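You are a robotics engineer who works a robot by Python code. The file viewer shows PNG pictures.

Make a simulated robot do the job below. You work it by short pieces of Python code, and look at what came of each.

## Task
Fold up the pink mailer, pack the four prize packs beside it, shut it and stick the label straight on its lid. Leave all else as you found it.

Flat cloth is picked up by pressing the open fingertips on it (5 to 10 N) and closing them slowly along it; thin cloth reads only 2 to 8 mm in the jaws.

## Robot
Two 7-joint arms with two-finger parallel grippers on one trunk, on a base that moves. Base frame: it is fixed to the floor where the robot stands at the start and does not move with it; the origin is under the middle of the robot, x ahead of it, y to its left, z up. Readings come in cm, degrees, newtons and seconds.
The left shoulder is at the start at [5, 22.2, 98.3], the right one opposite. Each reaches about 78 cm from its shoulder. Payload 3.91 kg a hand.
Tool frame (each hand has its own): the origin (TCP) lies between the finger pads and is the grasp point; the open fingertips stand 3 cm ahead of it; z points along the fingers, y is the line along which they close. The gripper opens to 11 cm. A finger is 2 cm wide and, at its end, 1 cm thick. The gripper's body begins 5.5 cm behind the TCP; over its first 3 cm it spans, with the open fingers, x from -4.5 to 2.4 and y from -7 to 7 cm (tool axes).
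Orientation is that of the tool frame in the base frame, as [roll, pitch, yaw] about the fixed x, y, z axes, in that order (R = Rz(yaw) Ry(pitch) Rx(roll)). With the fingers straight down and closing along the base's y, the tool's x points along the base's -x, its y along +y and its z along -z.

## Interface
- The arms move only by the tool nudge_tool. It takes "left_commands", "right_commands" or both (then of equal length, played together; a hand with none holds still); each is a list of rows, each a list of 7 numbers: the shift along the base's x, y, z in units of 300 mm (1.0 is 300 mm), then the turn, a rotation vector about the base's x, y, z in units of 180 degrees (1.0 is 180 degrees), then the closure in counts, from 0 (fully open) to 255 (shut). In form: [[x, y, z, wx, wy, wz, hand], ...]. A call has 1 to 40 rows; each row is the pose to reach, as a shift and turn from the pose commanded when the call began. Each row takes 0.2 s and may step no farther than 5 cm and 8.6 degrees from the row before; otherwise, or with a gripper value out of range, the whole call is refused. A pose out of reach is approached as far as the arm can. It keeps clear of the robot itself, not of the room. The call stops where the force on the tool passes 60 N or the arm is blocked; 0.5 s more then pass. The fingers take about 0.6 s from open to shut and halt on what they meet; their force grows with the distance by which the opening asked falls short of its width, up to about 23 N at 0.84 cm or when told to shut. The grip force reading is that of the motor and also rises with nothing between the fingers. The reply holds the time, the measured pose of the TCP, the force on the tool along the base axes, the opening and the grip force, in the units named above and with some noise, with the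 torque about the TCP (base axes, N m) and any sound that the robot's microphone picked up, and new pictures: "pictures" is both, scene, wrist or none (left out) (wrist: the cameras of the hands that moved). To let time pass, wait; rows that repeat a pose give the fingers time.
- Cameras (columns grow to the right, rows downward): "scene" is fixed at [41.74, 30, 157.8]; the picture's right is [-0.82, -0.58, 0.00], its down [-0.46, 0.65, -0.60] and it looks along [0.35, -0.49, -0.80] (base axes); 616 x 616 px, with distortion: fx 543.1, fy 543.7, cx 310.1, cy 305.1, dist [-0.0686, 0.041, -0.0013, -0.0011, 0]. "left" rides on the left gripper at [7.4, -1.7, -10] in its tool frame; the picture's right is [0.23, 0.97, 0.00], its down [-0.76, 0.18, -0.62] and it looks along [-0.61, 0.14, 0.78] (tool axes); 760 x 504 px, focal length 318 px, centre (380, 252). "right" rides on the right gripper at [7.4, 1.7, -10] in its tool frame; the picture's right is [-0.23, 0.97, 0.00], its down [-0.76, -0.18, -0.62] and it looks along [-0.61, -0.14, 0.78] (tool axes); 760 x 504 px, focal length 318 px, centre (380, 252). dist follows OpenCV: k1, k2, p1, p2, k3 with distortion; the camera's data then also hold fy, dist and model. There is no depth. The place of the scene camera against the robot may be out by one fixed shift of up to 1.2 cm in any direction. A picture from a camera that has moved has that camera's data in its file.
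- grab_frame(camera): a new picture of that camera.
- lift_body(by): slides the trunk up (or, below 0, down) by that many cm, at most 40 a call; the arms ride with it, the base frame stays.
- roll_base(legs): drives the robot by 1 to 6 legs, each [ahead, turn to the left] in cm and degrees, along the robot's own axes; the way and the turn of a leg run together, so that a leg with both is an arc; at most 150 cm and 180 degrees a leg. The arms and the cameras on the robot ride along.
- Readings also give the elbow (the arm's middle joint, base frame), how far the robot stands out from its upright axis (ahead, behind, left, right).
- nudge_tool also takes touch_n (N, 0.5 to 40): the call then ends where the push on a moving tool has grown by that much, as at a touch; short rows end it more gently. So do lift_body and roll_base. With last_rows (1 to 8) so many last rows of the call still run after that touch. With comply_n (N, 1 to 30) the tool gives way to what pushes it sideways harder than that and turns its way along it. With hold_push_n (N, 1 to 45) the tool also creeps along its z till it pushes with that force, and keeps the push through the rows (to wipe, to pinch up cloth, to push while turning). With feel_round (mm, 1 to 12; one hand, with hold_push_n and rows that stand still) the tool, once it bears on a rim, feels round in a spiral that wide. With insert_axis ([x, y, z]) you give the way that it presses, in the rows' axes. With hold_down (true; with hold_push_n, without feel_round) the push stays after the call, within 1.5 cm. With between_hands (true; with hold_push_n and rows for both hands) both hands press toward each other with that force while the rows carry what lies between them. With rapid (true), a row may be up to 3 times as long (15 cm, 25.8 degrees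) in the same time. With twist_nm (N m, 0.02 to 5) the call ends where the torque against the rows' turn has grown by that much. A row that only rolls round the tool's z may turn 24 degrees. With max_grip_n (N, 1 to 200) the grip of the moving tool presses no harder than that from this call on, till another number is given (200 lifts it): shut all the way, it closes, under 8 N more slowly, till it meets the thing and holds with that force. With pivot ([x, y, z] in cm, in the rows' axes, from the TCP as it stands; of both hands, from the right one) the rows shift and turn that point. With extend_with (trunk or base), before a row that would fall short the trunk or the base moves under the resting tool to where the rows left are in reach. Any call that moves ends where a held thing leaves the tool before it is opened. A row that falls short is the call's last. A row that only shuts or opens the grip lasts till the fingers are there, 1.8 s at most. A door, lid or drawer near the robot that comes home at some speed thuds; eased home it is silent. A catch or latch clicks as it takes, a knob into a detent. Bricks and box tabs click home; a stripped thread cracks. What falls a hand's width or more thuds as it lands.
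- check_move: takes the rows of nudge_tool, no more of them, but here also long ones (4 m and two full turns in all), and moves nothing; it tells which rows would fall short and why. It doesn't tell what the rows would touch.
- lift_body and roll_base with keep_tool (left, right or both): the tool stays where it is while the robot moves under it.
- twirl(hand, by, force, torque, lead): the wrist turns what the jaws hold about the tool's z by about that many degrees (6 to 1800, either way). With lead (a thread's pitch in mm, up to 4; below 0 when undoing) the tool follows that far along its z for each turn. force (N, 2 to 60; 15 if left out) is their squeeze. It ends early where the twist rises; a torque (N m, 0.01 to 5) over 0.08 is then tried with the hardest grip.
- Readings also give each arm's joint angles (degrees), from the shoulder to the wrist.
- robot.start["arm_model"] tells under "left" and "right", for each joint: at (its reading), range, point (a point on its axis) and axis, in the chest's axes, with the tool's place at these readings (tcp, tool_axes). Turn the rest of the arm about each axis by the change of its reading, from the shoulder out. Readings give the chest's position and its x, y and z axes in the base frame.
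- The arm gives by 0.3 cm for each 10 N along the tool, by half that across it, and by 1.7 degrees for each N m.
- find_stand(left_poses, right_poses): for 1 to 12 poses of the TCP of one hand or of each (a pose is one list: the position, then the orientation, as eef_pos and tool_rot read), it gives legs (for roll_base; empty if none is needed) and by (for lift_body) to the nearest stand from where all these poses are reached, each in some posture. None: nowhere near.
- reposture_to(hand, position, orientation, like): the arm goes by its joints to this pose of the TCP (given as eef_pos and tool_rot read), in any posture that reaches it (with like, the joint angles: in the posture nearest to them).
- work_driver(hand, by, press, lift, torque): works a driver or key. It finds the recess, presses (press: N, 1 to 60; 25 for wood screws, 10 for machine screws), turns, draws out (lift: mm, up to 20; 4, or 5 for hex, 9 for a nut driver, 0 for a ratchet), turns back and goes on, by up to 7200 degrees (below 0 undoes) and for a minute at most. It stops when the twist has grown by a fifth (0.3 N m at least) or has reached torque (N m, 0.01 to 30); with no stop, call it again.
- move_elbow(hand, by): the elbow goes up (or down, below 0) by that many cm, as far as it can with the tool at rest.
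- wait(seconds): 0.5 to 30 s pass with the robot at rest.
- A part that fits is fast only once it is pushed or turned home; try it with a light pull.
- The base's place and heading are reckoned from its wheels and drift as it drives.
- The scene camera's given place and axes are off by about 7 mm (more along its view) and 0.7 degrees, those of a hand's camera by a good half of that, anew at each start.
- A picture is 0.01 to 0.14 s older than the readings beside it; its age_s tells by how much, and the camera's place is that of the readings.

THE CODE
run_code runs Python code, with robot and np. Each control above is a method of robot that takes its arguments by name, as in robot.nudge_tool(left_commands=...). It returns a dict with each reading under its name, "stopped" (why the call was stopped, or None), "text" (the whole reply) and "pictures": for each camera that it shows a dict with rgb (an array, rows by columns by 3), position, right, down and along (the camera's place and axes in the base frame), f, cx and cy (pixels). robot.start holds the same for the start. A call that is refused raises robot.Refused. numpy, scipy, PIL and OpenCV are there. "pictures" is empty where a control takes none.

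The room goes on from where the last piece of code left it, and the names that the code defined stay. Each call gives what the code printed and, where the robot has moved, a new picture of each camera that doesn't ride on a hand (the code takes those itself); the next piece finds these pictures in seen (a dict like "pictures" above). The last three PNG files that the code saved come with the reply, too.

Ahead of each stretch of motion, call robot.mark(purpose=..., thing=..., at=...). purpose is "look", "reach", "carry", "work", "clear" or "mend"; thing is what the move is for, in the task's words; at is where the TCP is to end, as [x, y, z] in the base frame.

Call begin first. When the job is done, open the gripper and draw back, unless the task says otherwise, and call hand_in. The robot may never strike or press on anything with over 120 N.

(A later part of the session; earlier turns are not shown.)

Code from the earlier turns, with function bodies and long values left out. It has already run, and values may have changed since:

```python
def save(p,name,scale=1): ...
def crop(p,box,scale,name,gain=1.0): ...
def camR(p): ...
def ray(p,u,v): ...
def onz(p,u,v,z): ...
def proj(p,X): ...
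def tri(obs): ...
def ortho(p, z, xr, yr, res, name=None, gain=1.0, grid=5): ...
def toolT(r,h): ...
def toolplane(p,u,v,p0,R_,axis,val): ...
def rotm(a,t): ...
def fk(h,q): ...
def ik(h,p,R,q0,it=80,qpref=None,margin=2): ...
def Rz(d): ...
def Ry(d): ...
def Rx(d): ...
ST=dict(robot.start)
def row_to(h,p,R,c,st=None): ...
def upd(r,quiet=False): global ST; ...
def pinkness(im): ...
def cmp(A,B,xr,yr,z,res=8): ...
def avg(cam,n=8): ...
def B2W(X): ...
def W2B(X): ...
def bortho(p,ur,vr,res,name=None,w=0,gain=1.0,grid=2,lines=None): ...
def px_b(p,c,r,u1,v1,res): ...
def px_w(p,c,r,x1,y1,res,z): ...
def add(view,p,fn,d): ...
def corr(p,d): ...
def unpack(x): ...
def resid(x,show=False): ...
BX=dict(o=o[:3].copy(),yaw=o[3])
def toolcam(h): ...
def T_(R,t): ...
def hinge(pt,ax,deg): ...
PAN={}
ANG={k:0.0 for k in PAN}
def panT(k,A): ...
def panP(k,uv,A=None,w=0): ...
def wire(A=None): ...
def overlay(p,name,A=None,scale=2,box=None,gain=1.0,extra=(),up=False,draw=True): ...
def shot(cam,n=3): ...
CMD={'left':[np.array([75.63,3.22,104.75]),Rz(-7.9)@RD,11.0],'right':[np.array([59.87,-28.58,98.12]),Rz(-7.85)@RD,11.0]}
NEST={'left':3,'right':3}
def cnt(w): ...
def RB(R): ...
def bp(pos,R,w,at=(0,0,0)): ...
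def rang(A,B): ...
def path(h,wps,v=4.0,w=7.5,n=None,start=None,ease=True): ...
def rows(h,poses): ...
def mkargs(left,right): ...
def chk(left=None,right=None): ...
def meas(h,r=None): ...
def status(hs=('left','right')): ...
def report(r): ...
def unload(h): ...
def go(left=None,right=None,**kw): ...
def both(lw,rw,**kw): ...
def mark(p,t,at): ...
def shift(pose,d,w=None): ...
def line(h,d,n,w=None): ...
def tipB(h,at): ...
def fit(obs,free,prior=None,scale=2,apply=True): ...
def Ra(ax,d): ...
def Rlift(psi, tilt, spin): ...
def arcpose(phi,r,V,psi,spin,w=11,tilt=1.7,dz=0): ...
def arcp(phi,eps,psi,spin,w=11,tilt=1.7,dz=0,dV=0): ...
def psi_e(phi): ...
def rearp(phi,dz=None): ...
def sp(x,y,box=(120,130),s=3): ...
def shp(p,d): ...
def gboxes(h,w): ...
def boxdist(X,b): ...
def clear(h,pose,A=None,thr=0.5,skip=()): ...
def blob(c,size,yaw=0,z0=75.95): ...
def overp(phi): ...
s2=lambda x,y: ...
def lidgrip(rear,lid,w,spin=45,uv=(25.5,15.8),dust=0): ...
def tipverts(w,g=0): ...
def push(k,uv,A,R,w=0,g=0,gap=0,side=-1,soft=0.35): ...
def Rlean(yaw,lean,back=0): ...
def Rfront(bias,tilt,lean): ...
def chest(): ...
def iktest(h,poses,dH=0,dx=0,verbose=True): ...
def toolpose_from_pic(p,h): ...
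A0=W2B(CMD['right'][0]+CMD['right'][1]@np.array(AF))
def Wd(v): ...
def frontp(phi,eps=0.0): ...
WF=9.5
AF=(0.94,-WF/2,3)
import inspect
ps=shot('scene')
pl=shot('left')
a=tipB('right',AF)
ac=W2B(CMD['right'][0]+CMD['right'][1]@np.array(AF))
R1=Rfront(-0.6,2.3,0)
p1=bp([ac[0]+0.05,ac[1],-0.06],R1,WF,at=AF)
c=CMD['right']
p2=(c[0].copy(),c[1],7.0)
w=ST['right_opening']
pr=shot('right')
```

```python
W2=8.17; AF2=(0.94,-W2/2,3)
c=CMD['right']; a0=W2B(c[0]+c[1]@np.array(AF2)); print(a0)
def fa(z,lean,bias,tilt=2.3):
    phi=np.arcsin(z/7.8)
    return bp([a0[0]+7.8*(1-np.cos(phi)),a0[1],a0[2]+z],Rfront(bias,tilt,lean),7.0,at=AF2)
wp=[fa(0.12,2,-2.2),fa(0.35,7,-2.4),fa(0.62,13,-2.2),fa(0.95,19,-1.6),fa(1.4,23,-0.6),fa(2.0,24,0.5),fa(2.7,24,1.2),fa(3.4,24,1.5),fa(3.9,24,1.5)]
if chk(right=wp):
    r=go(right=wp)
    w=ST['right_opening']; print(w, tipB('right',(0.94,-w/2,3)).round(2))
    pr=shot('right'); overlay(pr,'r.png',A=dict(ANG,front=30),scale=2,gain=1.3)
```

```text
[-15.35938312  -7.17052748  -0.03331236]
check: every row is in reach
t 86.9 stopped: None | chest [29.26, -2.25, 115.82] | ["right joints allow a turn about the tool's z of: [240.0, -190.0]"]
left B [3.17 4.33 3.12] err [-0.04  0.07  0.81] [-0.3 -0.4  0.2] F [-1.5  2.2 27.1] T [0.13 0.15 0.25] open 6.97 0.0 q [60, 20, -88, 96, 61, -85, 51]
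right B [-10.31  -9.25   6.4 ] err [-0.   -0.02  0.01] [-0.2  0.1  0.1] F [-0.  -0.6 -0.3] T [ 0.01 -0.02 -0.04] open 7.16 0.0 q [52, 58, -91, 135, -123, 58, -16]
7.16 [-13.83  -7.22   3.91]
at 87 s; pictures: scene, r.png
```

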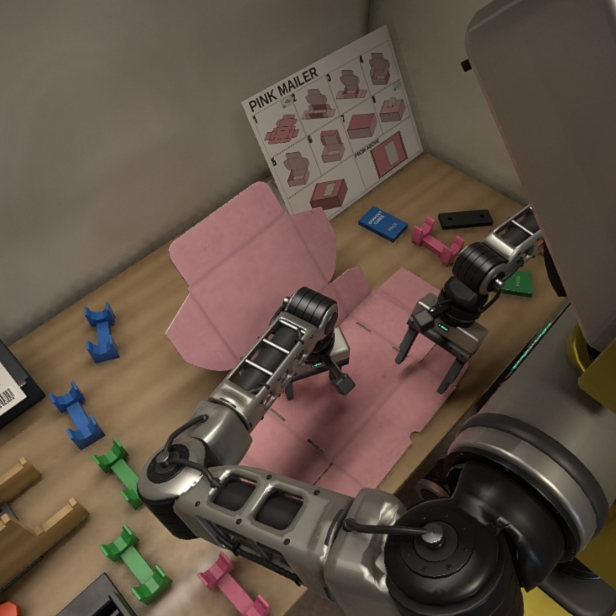

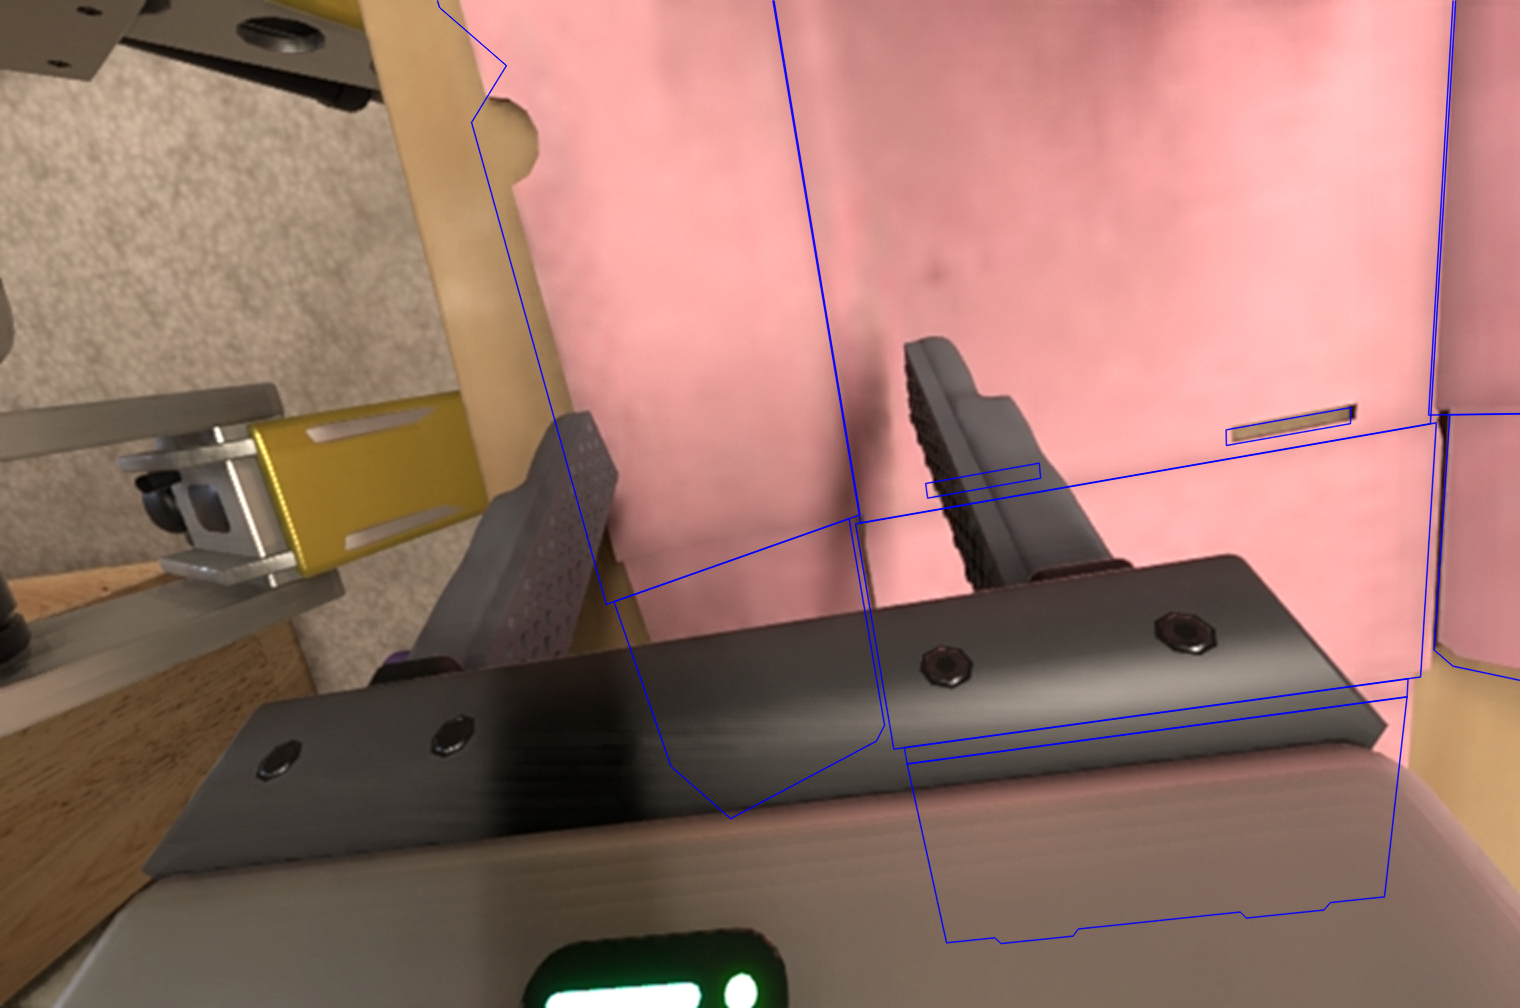

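```python
obs=[(pr,'front',(-15.65,1.05),(487,97)),(pr,'front',(-15.65,-1.05),(513,187)),(pr,'front',(-15.65,-12.05),(617,562)),
     (pr,'base',(2.7,-11.45),(1231,429)),(pr,'base',(5.6,-11.45),(1356,405)),(pr,'base',(5.6,-11.9),(1356,419)),(pr,'base',(2.7,-11.9),(1231,443))]
fit(obs,['front','u','v','yaw'],prior={'u':0.3,'v':0.3,'yaw':0.5},apply=False)
overlay(pr,'r.png',A=dict(ANG,front=0),scale=3,gain=1.2,box=(150,0,560,340))
ps=shot('scene'); overlay(ps,'s.png',scale=4,box=(300,300,500,560),gain=1.2)
```

```text
fit {'front': -0.32, 'u': 0.09, 'v': -0.02, 'yaw': 0.56} res [0.3, 0.9, -0.7, -1.2, 0.2, -0.1, 4.0, -1.2, -2.6, 0.3, -2.8, 1.4, 4.2, -0.3]
at 87 s; pictures: r.png, s.png
```

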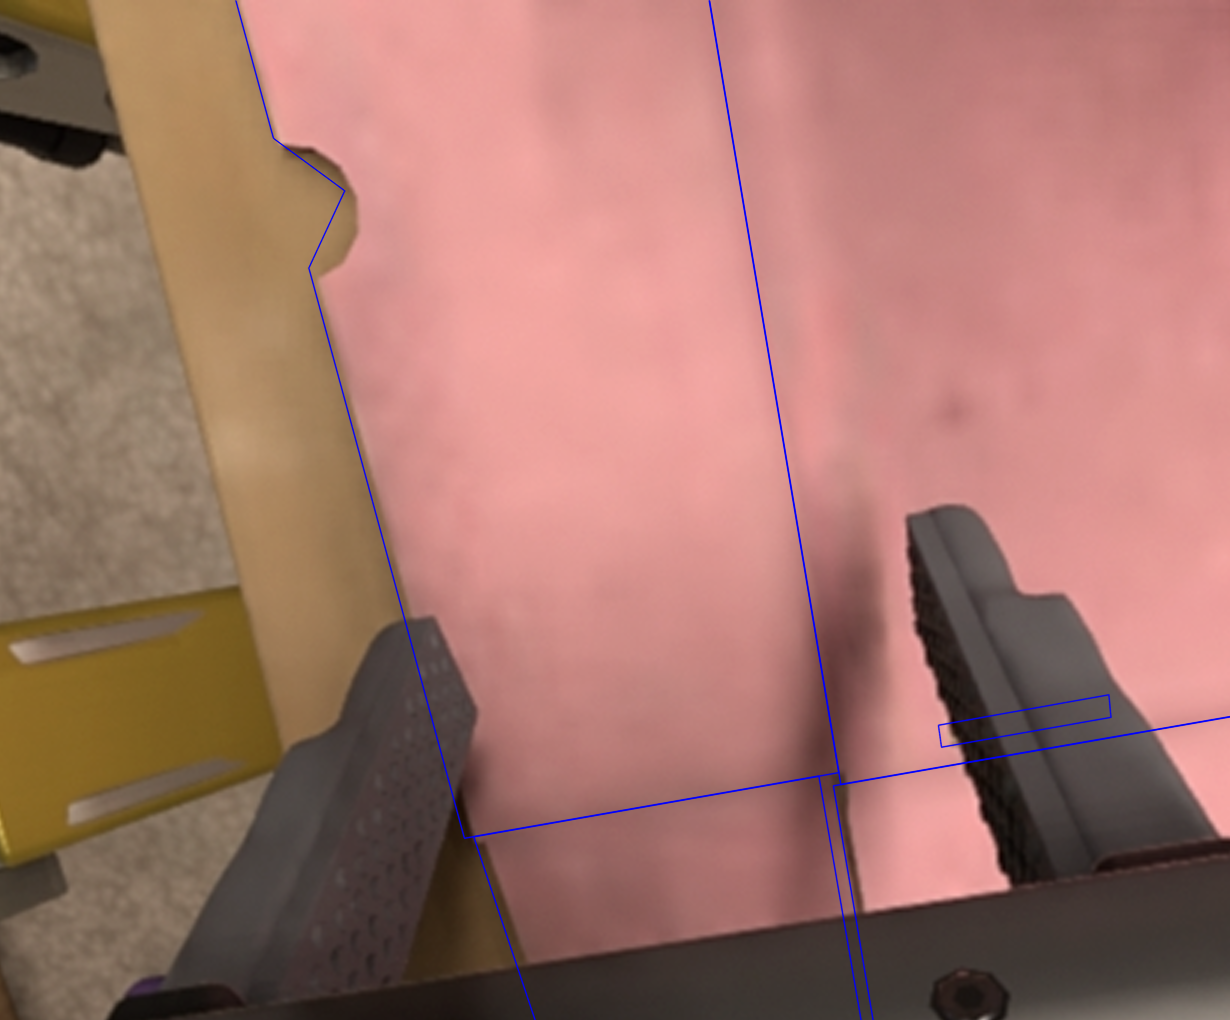

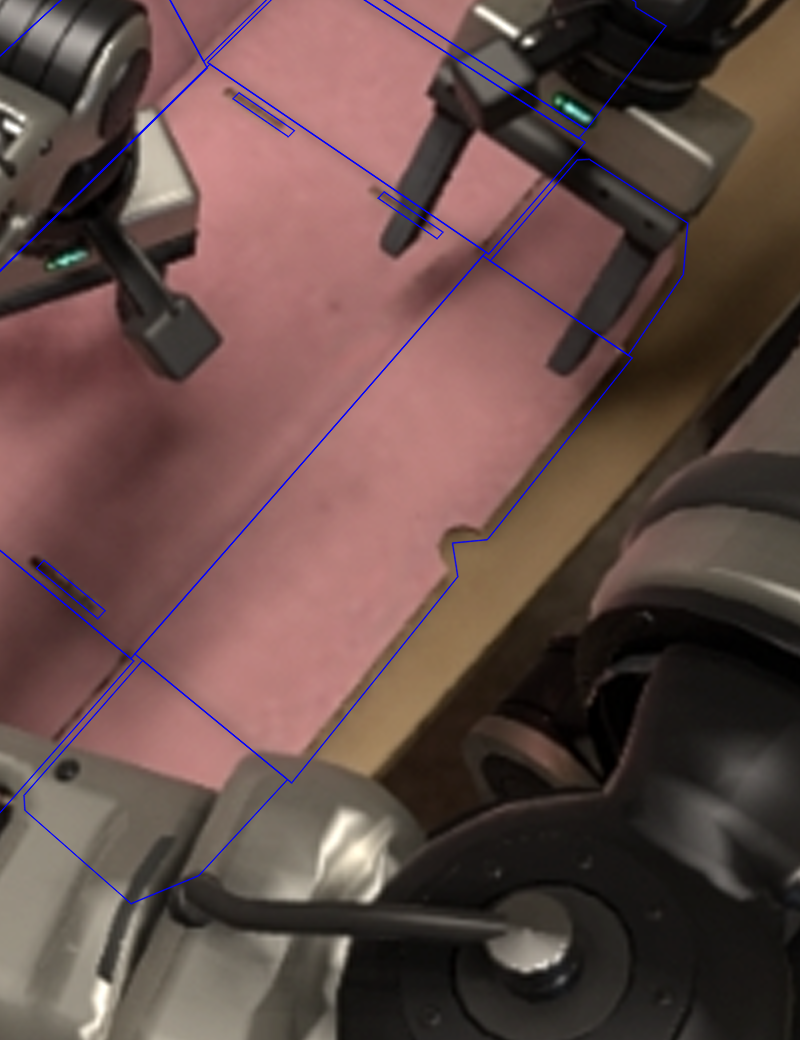

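```python
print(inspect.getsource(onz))
for px in ((362,0),(395,130),(430,270),(460,390),(487,500)):
    print(W2B(onz(pr,(np.array(px)+.5)/2-.5,75.95)).round(2))
def fr(phi,r,tilt,lean,w,v=-8.0,dU=0):
    "low pad corner B of the outer finger at polar place (phi,r) about the front crease"
    pos=[-7.85-r*np.cos(np.radians(phi))+dU,v,r*np.sin(np.radians(phi))]
    return bp(pos,Rfront(0,tilt,lean),w,at=(0,-w/2,3))
for dU,dx in ((-4.3,0),(-4.3,-4.3),(-4.3,-8)):
    for tilt,lean in ((15,0),(15,15),(10,-10),(25,0)):
        P=[fr(-10,7.9,tilt,lean,9,dU=dU),fr(10,7.2,tilt,lean,9,dU=dU),fr(35,6.6,tilt*0.7,lean,9,dU=dU),fr(60,6.3,tilt*0.4,lean+5,9,dU=dU),fr(90,6,2,lean+10,9,dU=dU)]
        o=iktest('right',P,dx=dx,verbose=False); print(dU,dx,tilt,lean,[(x[0][3],x[0][5],x[1],x[2]) for x in o])
print(robot.start['arm_model']['right'])
```

```text
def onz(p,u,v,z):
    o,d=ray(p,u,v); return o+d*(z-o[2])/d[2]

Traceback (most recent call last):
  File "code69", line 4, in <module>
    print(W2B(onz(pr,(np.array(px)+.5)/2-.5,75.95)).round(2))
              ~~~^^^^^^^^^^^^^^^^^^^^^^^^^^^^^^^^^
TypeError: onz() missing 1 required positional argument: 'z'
at 87 s; pictures: none, as the robot has not moved
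```

```python
def pz(p,px,z,scale=2,off=(0,0)):
    q=(np.array(px,float)+.5)/scale-.5+np.array(off); return onz(p,q[0],q[1],z)
for px in ((362,0),(395,130),(430,270),(460,390),(487,500)):
    print(W2B(pz(pr,px,75.95)).round(2))
def fr(phi,r,tilt,lean,w,v=-8.0,dU=0):
    "middle of the outer pad's tip at polar place (phi,r) about the front crease"
    pos=[-7.85-r*np.cos(np.radians(phi))+dU,v,r*np.sin(np.radians(phi))]
    return bp(pos,Rfront(0,tilt,lean),w,at=(0,-w/2,3))
for dU,dx in ((-4.3,0),(-4.3,-4.3),(-4.3,-8)):
    for tilt,lean in ((15,0),(15,15),(10,-10),(25,0)):
        P=[fr(-10,7.9,tilt,lean,9,dU=dU),fr(10,7.2,tilt,lean,9,dU=dU),fr(35,6.6,tilt*0.7,lean,9,dU=dU),fr(60,6.3,tilt*0.4,lean+5,9,dU=dU),fr(90,6,2,lean+10,9,dU=dU)]
        o=iktest('right',P,dx=dx,verbose=False); print(dU,dx,tilt,lean,[(x[0][3],x[0][5],x[1],x[2]) for x in o])
print(robot.start['arm_model']['right'])
```

```text
[-18.13   3.76  -0.13]
[-18.31   0.75  -0.13]
[-18.53  -2.82  -0.13]
[-18.75  -6.19  -0.13]
[-18.98  -9.56  -0.13]
-4.3 0 15 0 [(140, 96, np.float64(0.0), np.float64(0.0)), (141, 102, np.float64(0.7), np.float64(1.2)), (141, 104, np.float64(0.5), np.float64(1.0)), (140, 96, np.float64(0.0), np.float64(0.0)), (134, 88, np.float64(0.0), np.float64(0.0))]
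-4.3 0 15 15 [(141, 72, np.float64(0.7), np.float64(3.2)), (141, 82, np.float64(2.4), np.float64(2.3)), (141, 89, np.float64(1.9), np.float64(3.2)), (141, 85, np.float64(0.4), np.float64(0.8)), (134, 81, np.float64(0.0), np.float64(0.0))]
-4.3 0 10 -10 [(133, 106, np.float64(0.0), np.float64(0.0)), (136, 110, np.float64(0.0), np.float64(0.0)), (136, 111, np.float64(0.0), np.float64(0.0)), (135, 105, np.float64(0.0), np.float64(0.0)), (131, 97, np.float64(0.0), np.float64(0.0))]
-4.3 0 25 0 [(141, 97, np.float64(0.1), np.float64(0.2)), (141, 102, np.float64(1.6), np.float64(2.6)), (141, 100, np.float64(1.6), np.float64(3.1)), (141, 90, np.float64(0.6), np.float64(1.2)), (133, 79, np.float64(0.0), np.float64(0.0))]
-4.3 -4.3 15 0 [(135, 92, np.float64(0.0), np.float64(0.0)), (138, 95, np.float64(0.0), np.float64(0.0)), (137, 95, np.float64(0.0), np.float64(0.0)), (133, 88, np.float64(0.0), np.float64(0.0)), (125, 81, np.float64(0.0), np.float64(0.0))]
-4.3 -4.3 15 15 [(138, 69, np.float64(0.0), np.float64(0.0)), (141, 72, np.float64(0.2), np.float64(0.2)), (140, 73, np.float64(0.0), np.float64(0.0)), (135, 66, np.float64(0.0), np.float64(0.0)), (125, 61, np.float64(0.0), np.float64(0.0))]
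-4.3 -4.3 10 -10 [(128, 101, np.float64(0.0), np.float64(0.0)), (131, 104, np.float64(0.0), np.float64(0.0)), (130, 105, np.float64(0.0), np.float64(0.0)), (128, 100, np.float64(0.0), np.float64(0.0)), (123, 94, np.float64(0.0), np.float64(0.0))]
-4.3 -4.3 25 0 [(138, 91, np.float64(0.0), np.float64(0.0)), (141, 94, np.float64(0.4), np.float64(0.5)), (141, 86, np.float64(0.0), np.float64(0.0)), (136, 73, np.float64(0.0), np.float64(0.0)), (125, 63, np.float64(0.0), np.float64(0.0))]
-4.3 -8 15 0 [(131, 88, np.float64(0.0), np.float64(0.0)), (133, 91, np.float64(0.0), np.float64(0.0)), (131, 91, np.float64(0.0), np.float64(0.0)), (126, 85, np.float64(0.0), np.float64(0.0)), (118, 80, np.float64(0.0), np.float64(0.0))]
-4.3 -8 15 15 [(133, 66, np.float64(0.0), np.float64(0.0)), (136, 69, np.float64(0.0), np.float64(0.0)), (134, 70, np.float64(0.0), np.float64(0.0)), (128, 64, np.float64(0.0), np.float64(0.0)), (118, 60, np.float64(0.0), np.float64(0.0))]
-4.3 -8 10 -10 [(124, 97, np.float64(0.0), np.float64(0.0)), (126, 100, np.float64(0.0), np.float64(0.0)), (124, 101, np.float64(0.0), np.float64(0.0)), (121, 97, np.float64(0.0), np.float64(0.0)), (115, 91, np.float64(0.0), np.float64(0.0))]
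-4.3 -8 25 0 [(135, 89, np.float64(0.0), np.float64(0.0)), (138, 91, np.float64(0.0), np.float64(0.0)), (135, 86, np.float64(0.0), np.float64(0.0)), (129, 77, np.float64(0.0), np.float64(0.0)), (118, 70, np.float64(0.0), np.float64(0.0))]
{'at': [81.1, 54.88, -55.58, 124.33, -78.37, 115.16, -109.51], 'range': [[-66.0, 170.0], [-23.0, 147.0], [-147.0, 147.0], [2.0, 144.0], [-164.0, 164.0], [-115.0, 115.0], [-172.0, 172.0]], 'point': [[5.0, -15.78, 0.0], [5.0, -22.22, 0.0], [10.07, -29.53, -0.8], [23.42, -45.62, -1.74], [28.0, -38.57, 2.54], [33.91, -21.86, 10.87], [33.91, -21.86, 5.37]], 'axis': [[0.0, -1.0, 0.0], [-0.1548, 0.0, -0.9879], [0.5684, -0.8179, -0.089], [-0.3291, -0.3252, 0.8865], [0.3021, 0.8532, 0.4252], [-0.9427, 0.3338, -0.0001], [0.0, -0.0001, -1.0]], 'slides': [False, False, False, False, False, False, False], 'tcp': [33.91, -21.86, -8.13], 'tool_axes': [[-1.0, -0.0002, 0.0], [-0.0002, 1.0, -0.0001], [0.0, -0.0001, -1.0]]}
at 87 s; pictures: none, as the robot has not moved
```

```python
pl0=meas('left')[0].copy()
mark('mend','pink mailer (draw its front edge over the table edge)',pl0+Rz(-7.8)@np.array([-4.3,0,0]))
r=robot.roll_base(legs=[[-4.3,0]]); print(r['text']); upd(r,True)
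d=meas('left')[0]-pl0; print('left moved',d.round(2))
for h in ('left','right'):
    CMD[h][0]=unload(h); CMD[h][1]=meas(h)[1]; NEST[h]=1
BX['o']=BX['o']+np.array([d[0],d[1],0]); ANG['front']=0
status()
pr=shot('right'); overlay(pr,'r.png',scale=2,gain=1.2)
pl=shot('left'); overlay(pl,'l.png',scale=2,gain=1.2)
```

```text
t: 89.0
left_eef_pos: [65.33, -4.3, 79.36]
left_tool_rot: [179.8, 1.4, 146.2]
left_wrist_force: [0.9, -1.2, -0.9]
left_ft_torque: [0.03, 0.02, 0.04]
left_opening: 7.01
left_gripper_force: 0.0
left_joint angles: [60.6, 19.8, -87.7, 95.5, 60.6, -84.4, 50.5]
left_elbow: [60.52, 24.13, 101.85]
right_eef_pos: [50.2, -16.55, 82.5]
right_tool_rot: [177.7, -23.7, 86.4]
right_wrist_force: [0.5, 0.4, 0.2]
right_ft_torque: [0.01, 0.01, 0.0]
right_opening: 6.98
right_gripper_force: 0.0
right_joint angles: [52.5, 58.3, -90.6, 135.2, -123.1, 58.4, -15.3]
right_elbow: [38.76, -50.75, 104.98]
trunk travel left (down, up): [-40.0, 8.2]
robot x, y, heading: [26.31, -1.9, -7.9]
stands out: [43.5, 29.3, 35.9, 52.3]
chest position: [26.51, -1.91, 115.8]
chest axes: [[0.9906, -0.1366, 0.0], [0.1366, 0.9906, 0.0], [0.0, 0.0, 1.0]]
stops so far: 1, the hardest at 74 N
stopped in leg 1: the force on the tool passed its limit at 74 N (the readings are from after the stop); the commanded pose is now the measured one
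left moved [-2.23  0.21  0.16]
left B [3.17 4.33 3.28] err [ 0.02 -0.02 -0.03] [0. 0. 0.] F [ 1.  -1.1 -0.9] T [0.03 0.02 0.04] open 7.01 0.0 q [61, 20, -88, 96, 61, -84, 50]
right B [-10.8   -9.23   6.42] err [0. 0. 0.] [0. 0. 0.] F [0.5 0.4 0.2] T [0.01 0.01 0.  ] open 6.98 0.0 q [52, 58, -91, 135, -123, 58, -15]
at 89 s; hardest force stop 74 N; pictures: scene, r.png, l.png
```

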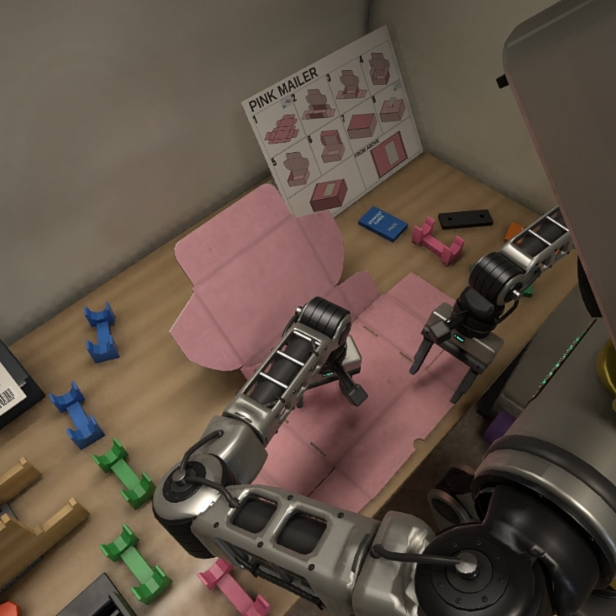

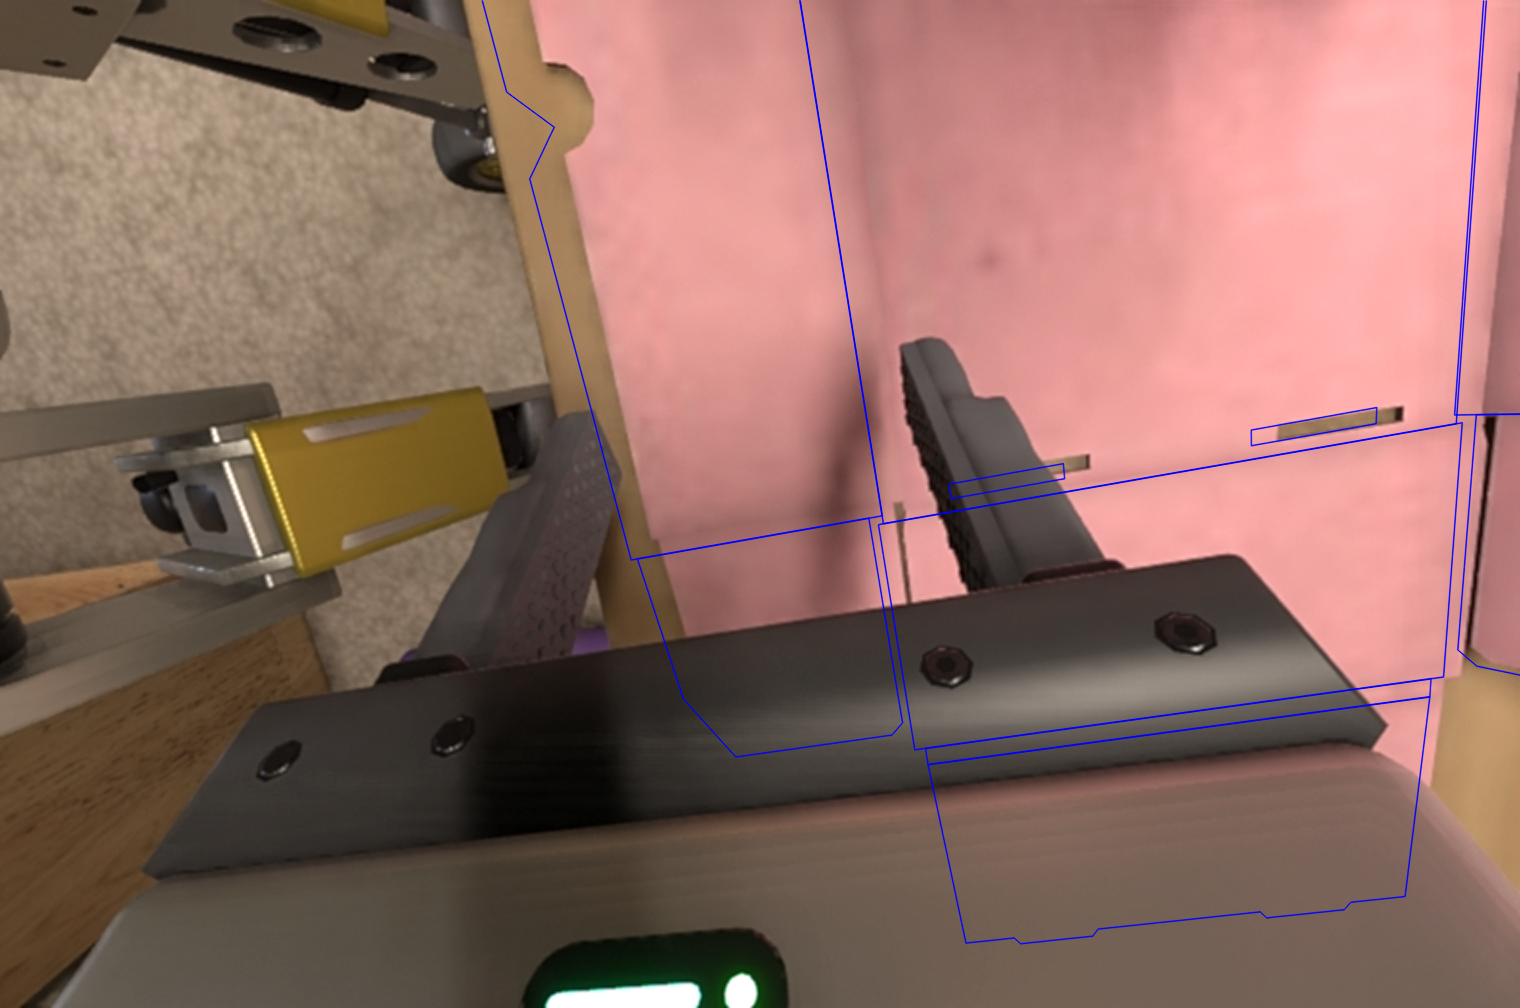

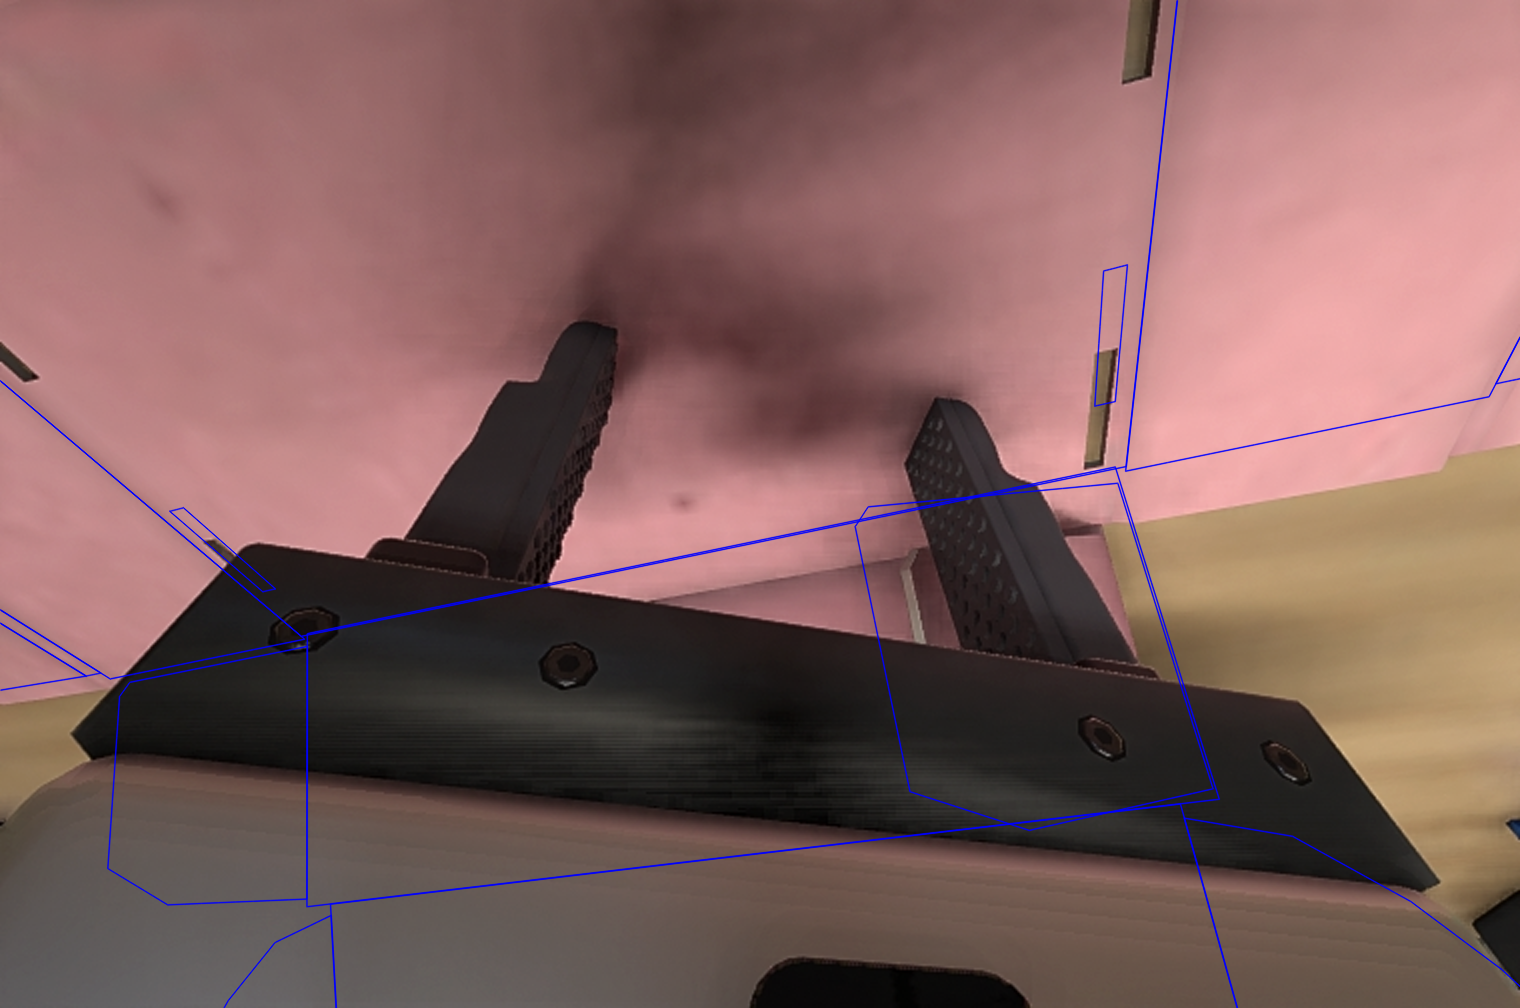

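```python
obs=[(pr,'front',(-15.65,1.05),(543,63)),(pr,'front',(-15.65,-1.05),(566,153)),(pr,'front',(-15.65,-12.05),(650,541)),
     (pr,'base',(5.6,-11.45),(1403,406)),(pr,'base',(-2.7,-11.45),(1089,454)),
     (pl,'base',(2.7,11.45),(1098,352)),(pl,'base',(2.7,11.9),(1117,349)),(pl,'base',(5.6,11.9),(1103,465)),(pl,'base',(5.6,11.45),(1085,468)),
     (pl,'base',(-2.7,11.45),(1122,84)),(pl,'base',(-2.7,11.9),(1151,76)),(pl,'outL',(8,20.17),(1443,470))]
fit(obs,['u','v','yaw'])
print(BX)
for px in ((465,0),(497,150),(530,300),(555,400),(610,640)):
    print(W2B(pz(pr,px,75.95)).round(2))
status()
ps=shot('scene'); overlay(ps,'s.png',scale=3,box=(120,130,540,560),gain=1.1)
overlay(pr,'r.png',scale=2,gain=1.2)
overlay(pl,'l.png',scale=2,gain=1.2)
```

```text
fit {'u': 1.34, 'v': 0.02, 'yaw': -2.09} res [3.8, -5.0, 2.0, -5.0, 2.2, -2.3, 0.8, 1.3, 0.8, 0.0, -2.3, 1.8, -1.0, 1.1, -0.6, -4.3, -1.2, -4.1, 0.6, -8.8, 0.5, -8.7, -1.9, -0.7]
{'o': array([63.12541012, -8.43147349, 76.08033797]), 'yaw': np.float64(-7.248477749048753)}
[-17.57   2.64  -0.13]
[-17.68  -0.82  -0.13]
[-17.77  -4.69  -0.13]
[-17.75  -7.53  -0.13]
[-17.85 -15.33  -0.13]
left B [1.67 4.38 3.28] err [ 0.02 -0.02 -0.03] [0. 0. 0.] F [ 1.  -1.1 -0.9] T [0.03 0.02 0.04] open 7.01 0.0 q [61, 20, -88, 96, 61, -84, 50]
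right B [-11.8   -9.68   6.42] err [0. 0. 0.] [0. 0. 0.] F [0.4 0.5 0.2] T [0.01 0.01 0.  ] open 6.98 0.0 q [52, 58, -91, 135, -123, 58, -15]
at 89 s; pictures: s.png, r.png, l.png
```

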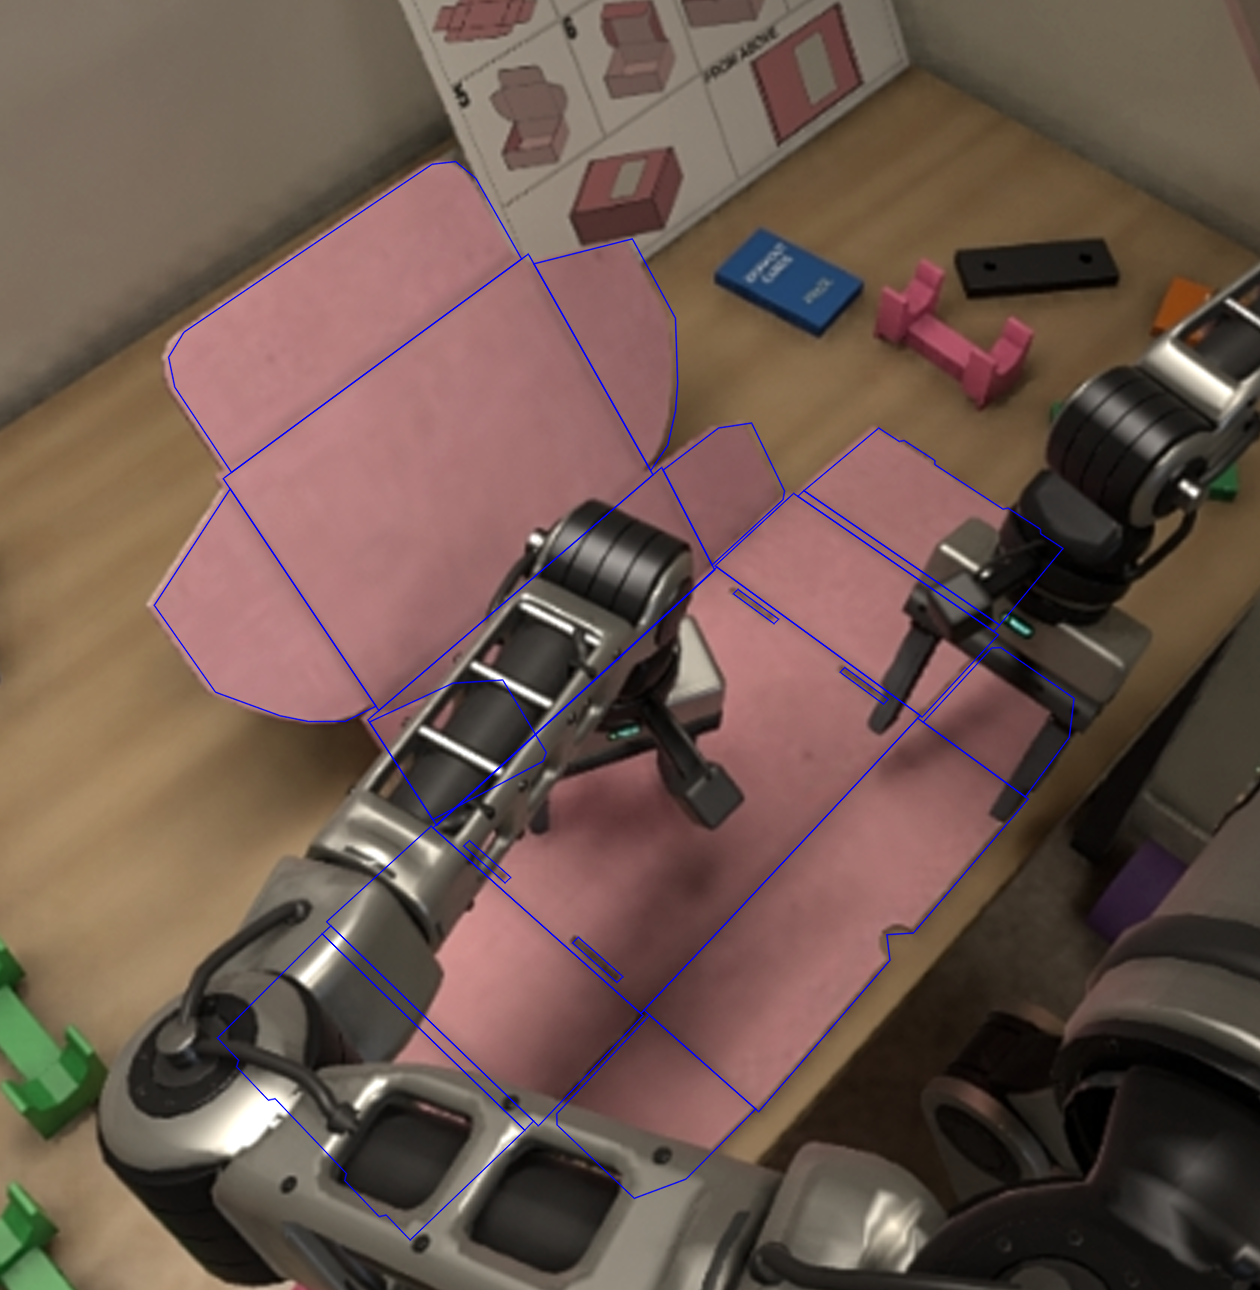

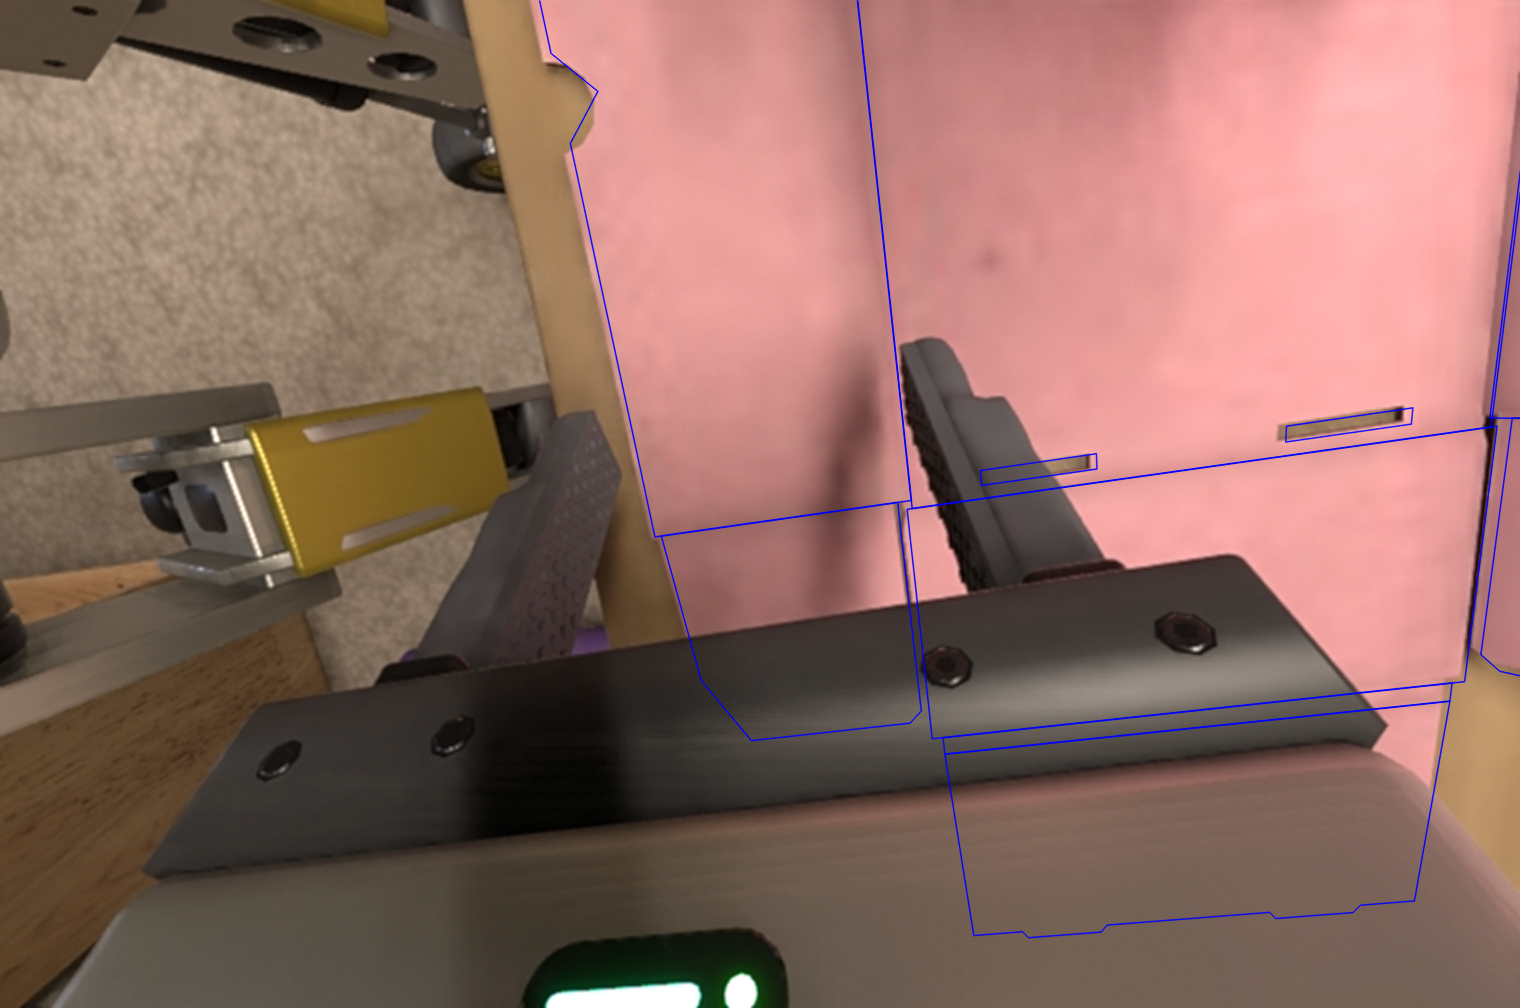

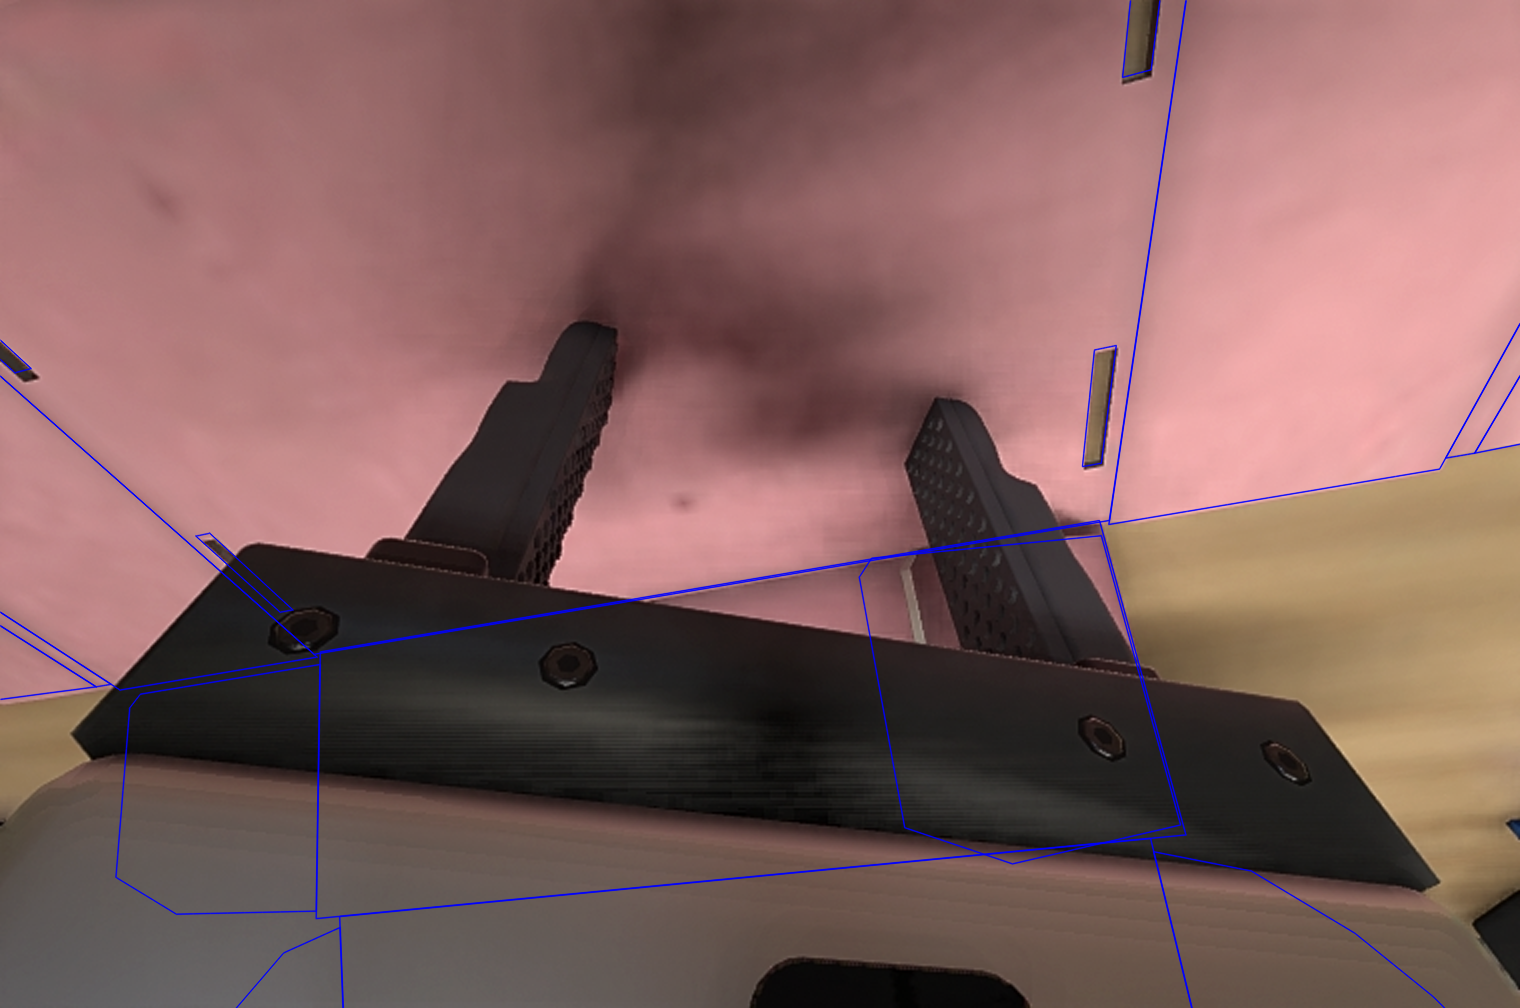

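```python
c=tuple(CMD['left']); pl0=meas('left')[0].copy()
wp=[c,c]+[shift(c,[-3.0*t,0,0]) for t in (0.05,0.14,0.26,0.38,0.5,0.62,0.74,0.86,0.95,1.0)]
mark('mend','pink mailer (draw its front edge over the table edge)',wp[-1][0])
r=go(left=wp,hold_push_n=8)
d=meas('left')[0]-pl0; print('left moved',d.round(2))
BX['o']=BX['o']+np.array([d[0],d[1],0])
pr=shot('right'); overlay(pr,'r.png',scale=2,gain=1.2)
pl=shot('left'); overlay(pl,'l.png',scale=2,gain=1.2)
```

```text
t 91.7 stopped: None | chest [26.5, -1.91, 115.8] | ["left joints allow a turn about the tool's z of: [240.0, -160.0]", 'stops so far: 1, the hardest at 74 N']
left B [-1.08  4.25  3.13] err [0.05 0.01 0.3 ] [-0.4 -0.2  0.1] F [3.6 0.5 9.9] T [-0.14  0.08  0.1 ] open 6.99 0.0 q [59, 21, -88, 102, 58, -85, 55]
right B [-11.8   -9.69   6.39] err [ 0.   -0.01 -0.03] [0. 0. 0.] F [ 0.1 -0.1 -0.4] T [ 0.   -0.02 -0.01] open 6.98 0.0 q [52, 58, -91, 135, -123, 58, -15]
left moved [-2.74  0.22 -0.15]
at 92 s; pictures: scene, r.png, l.png
```

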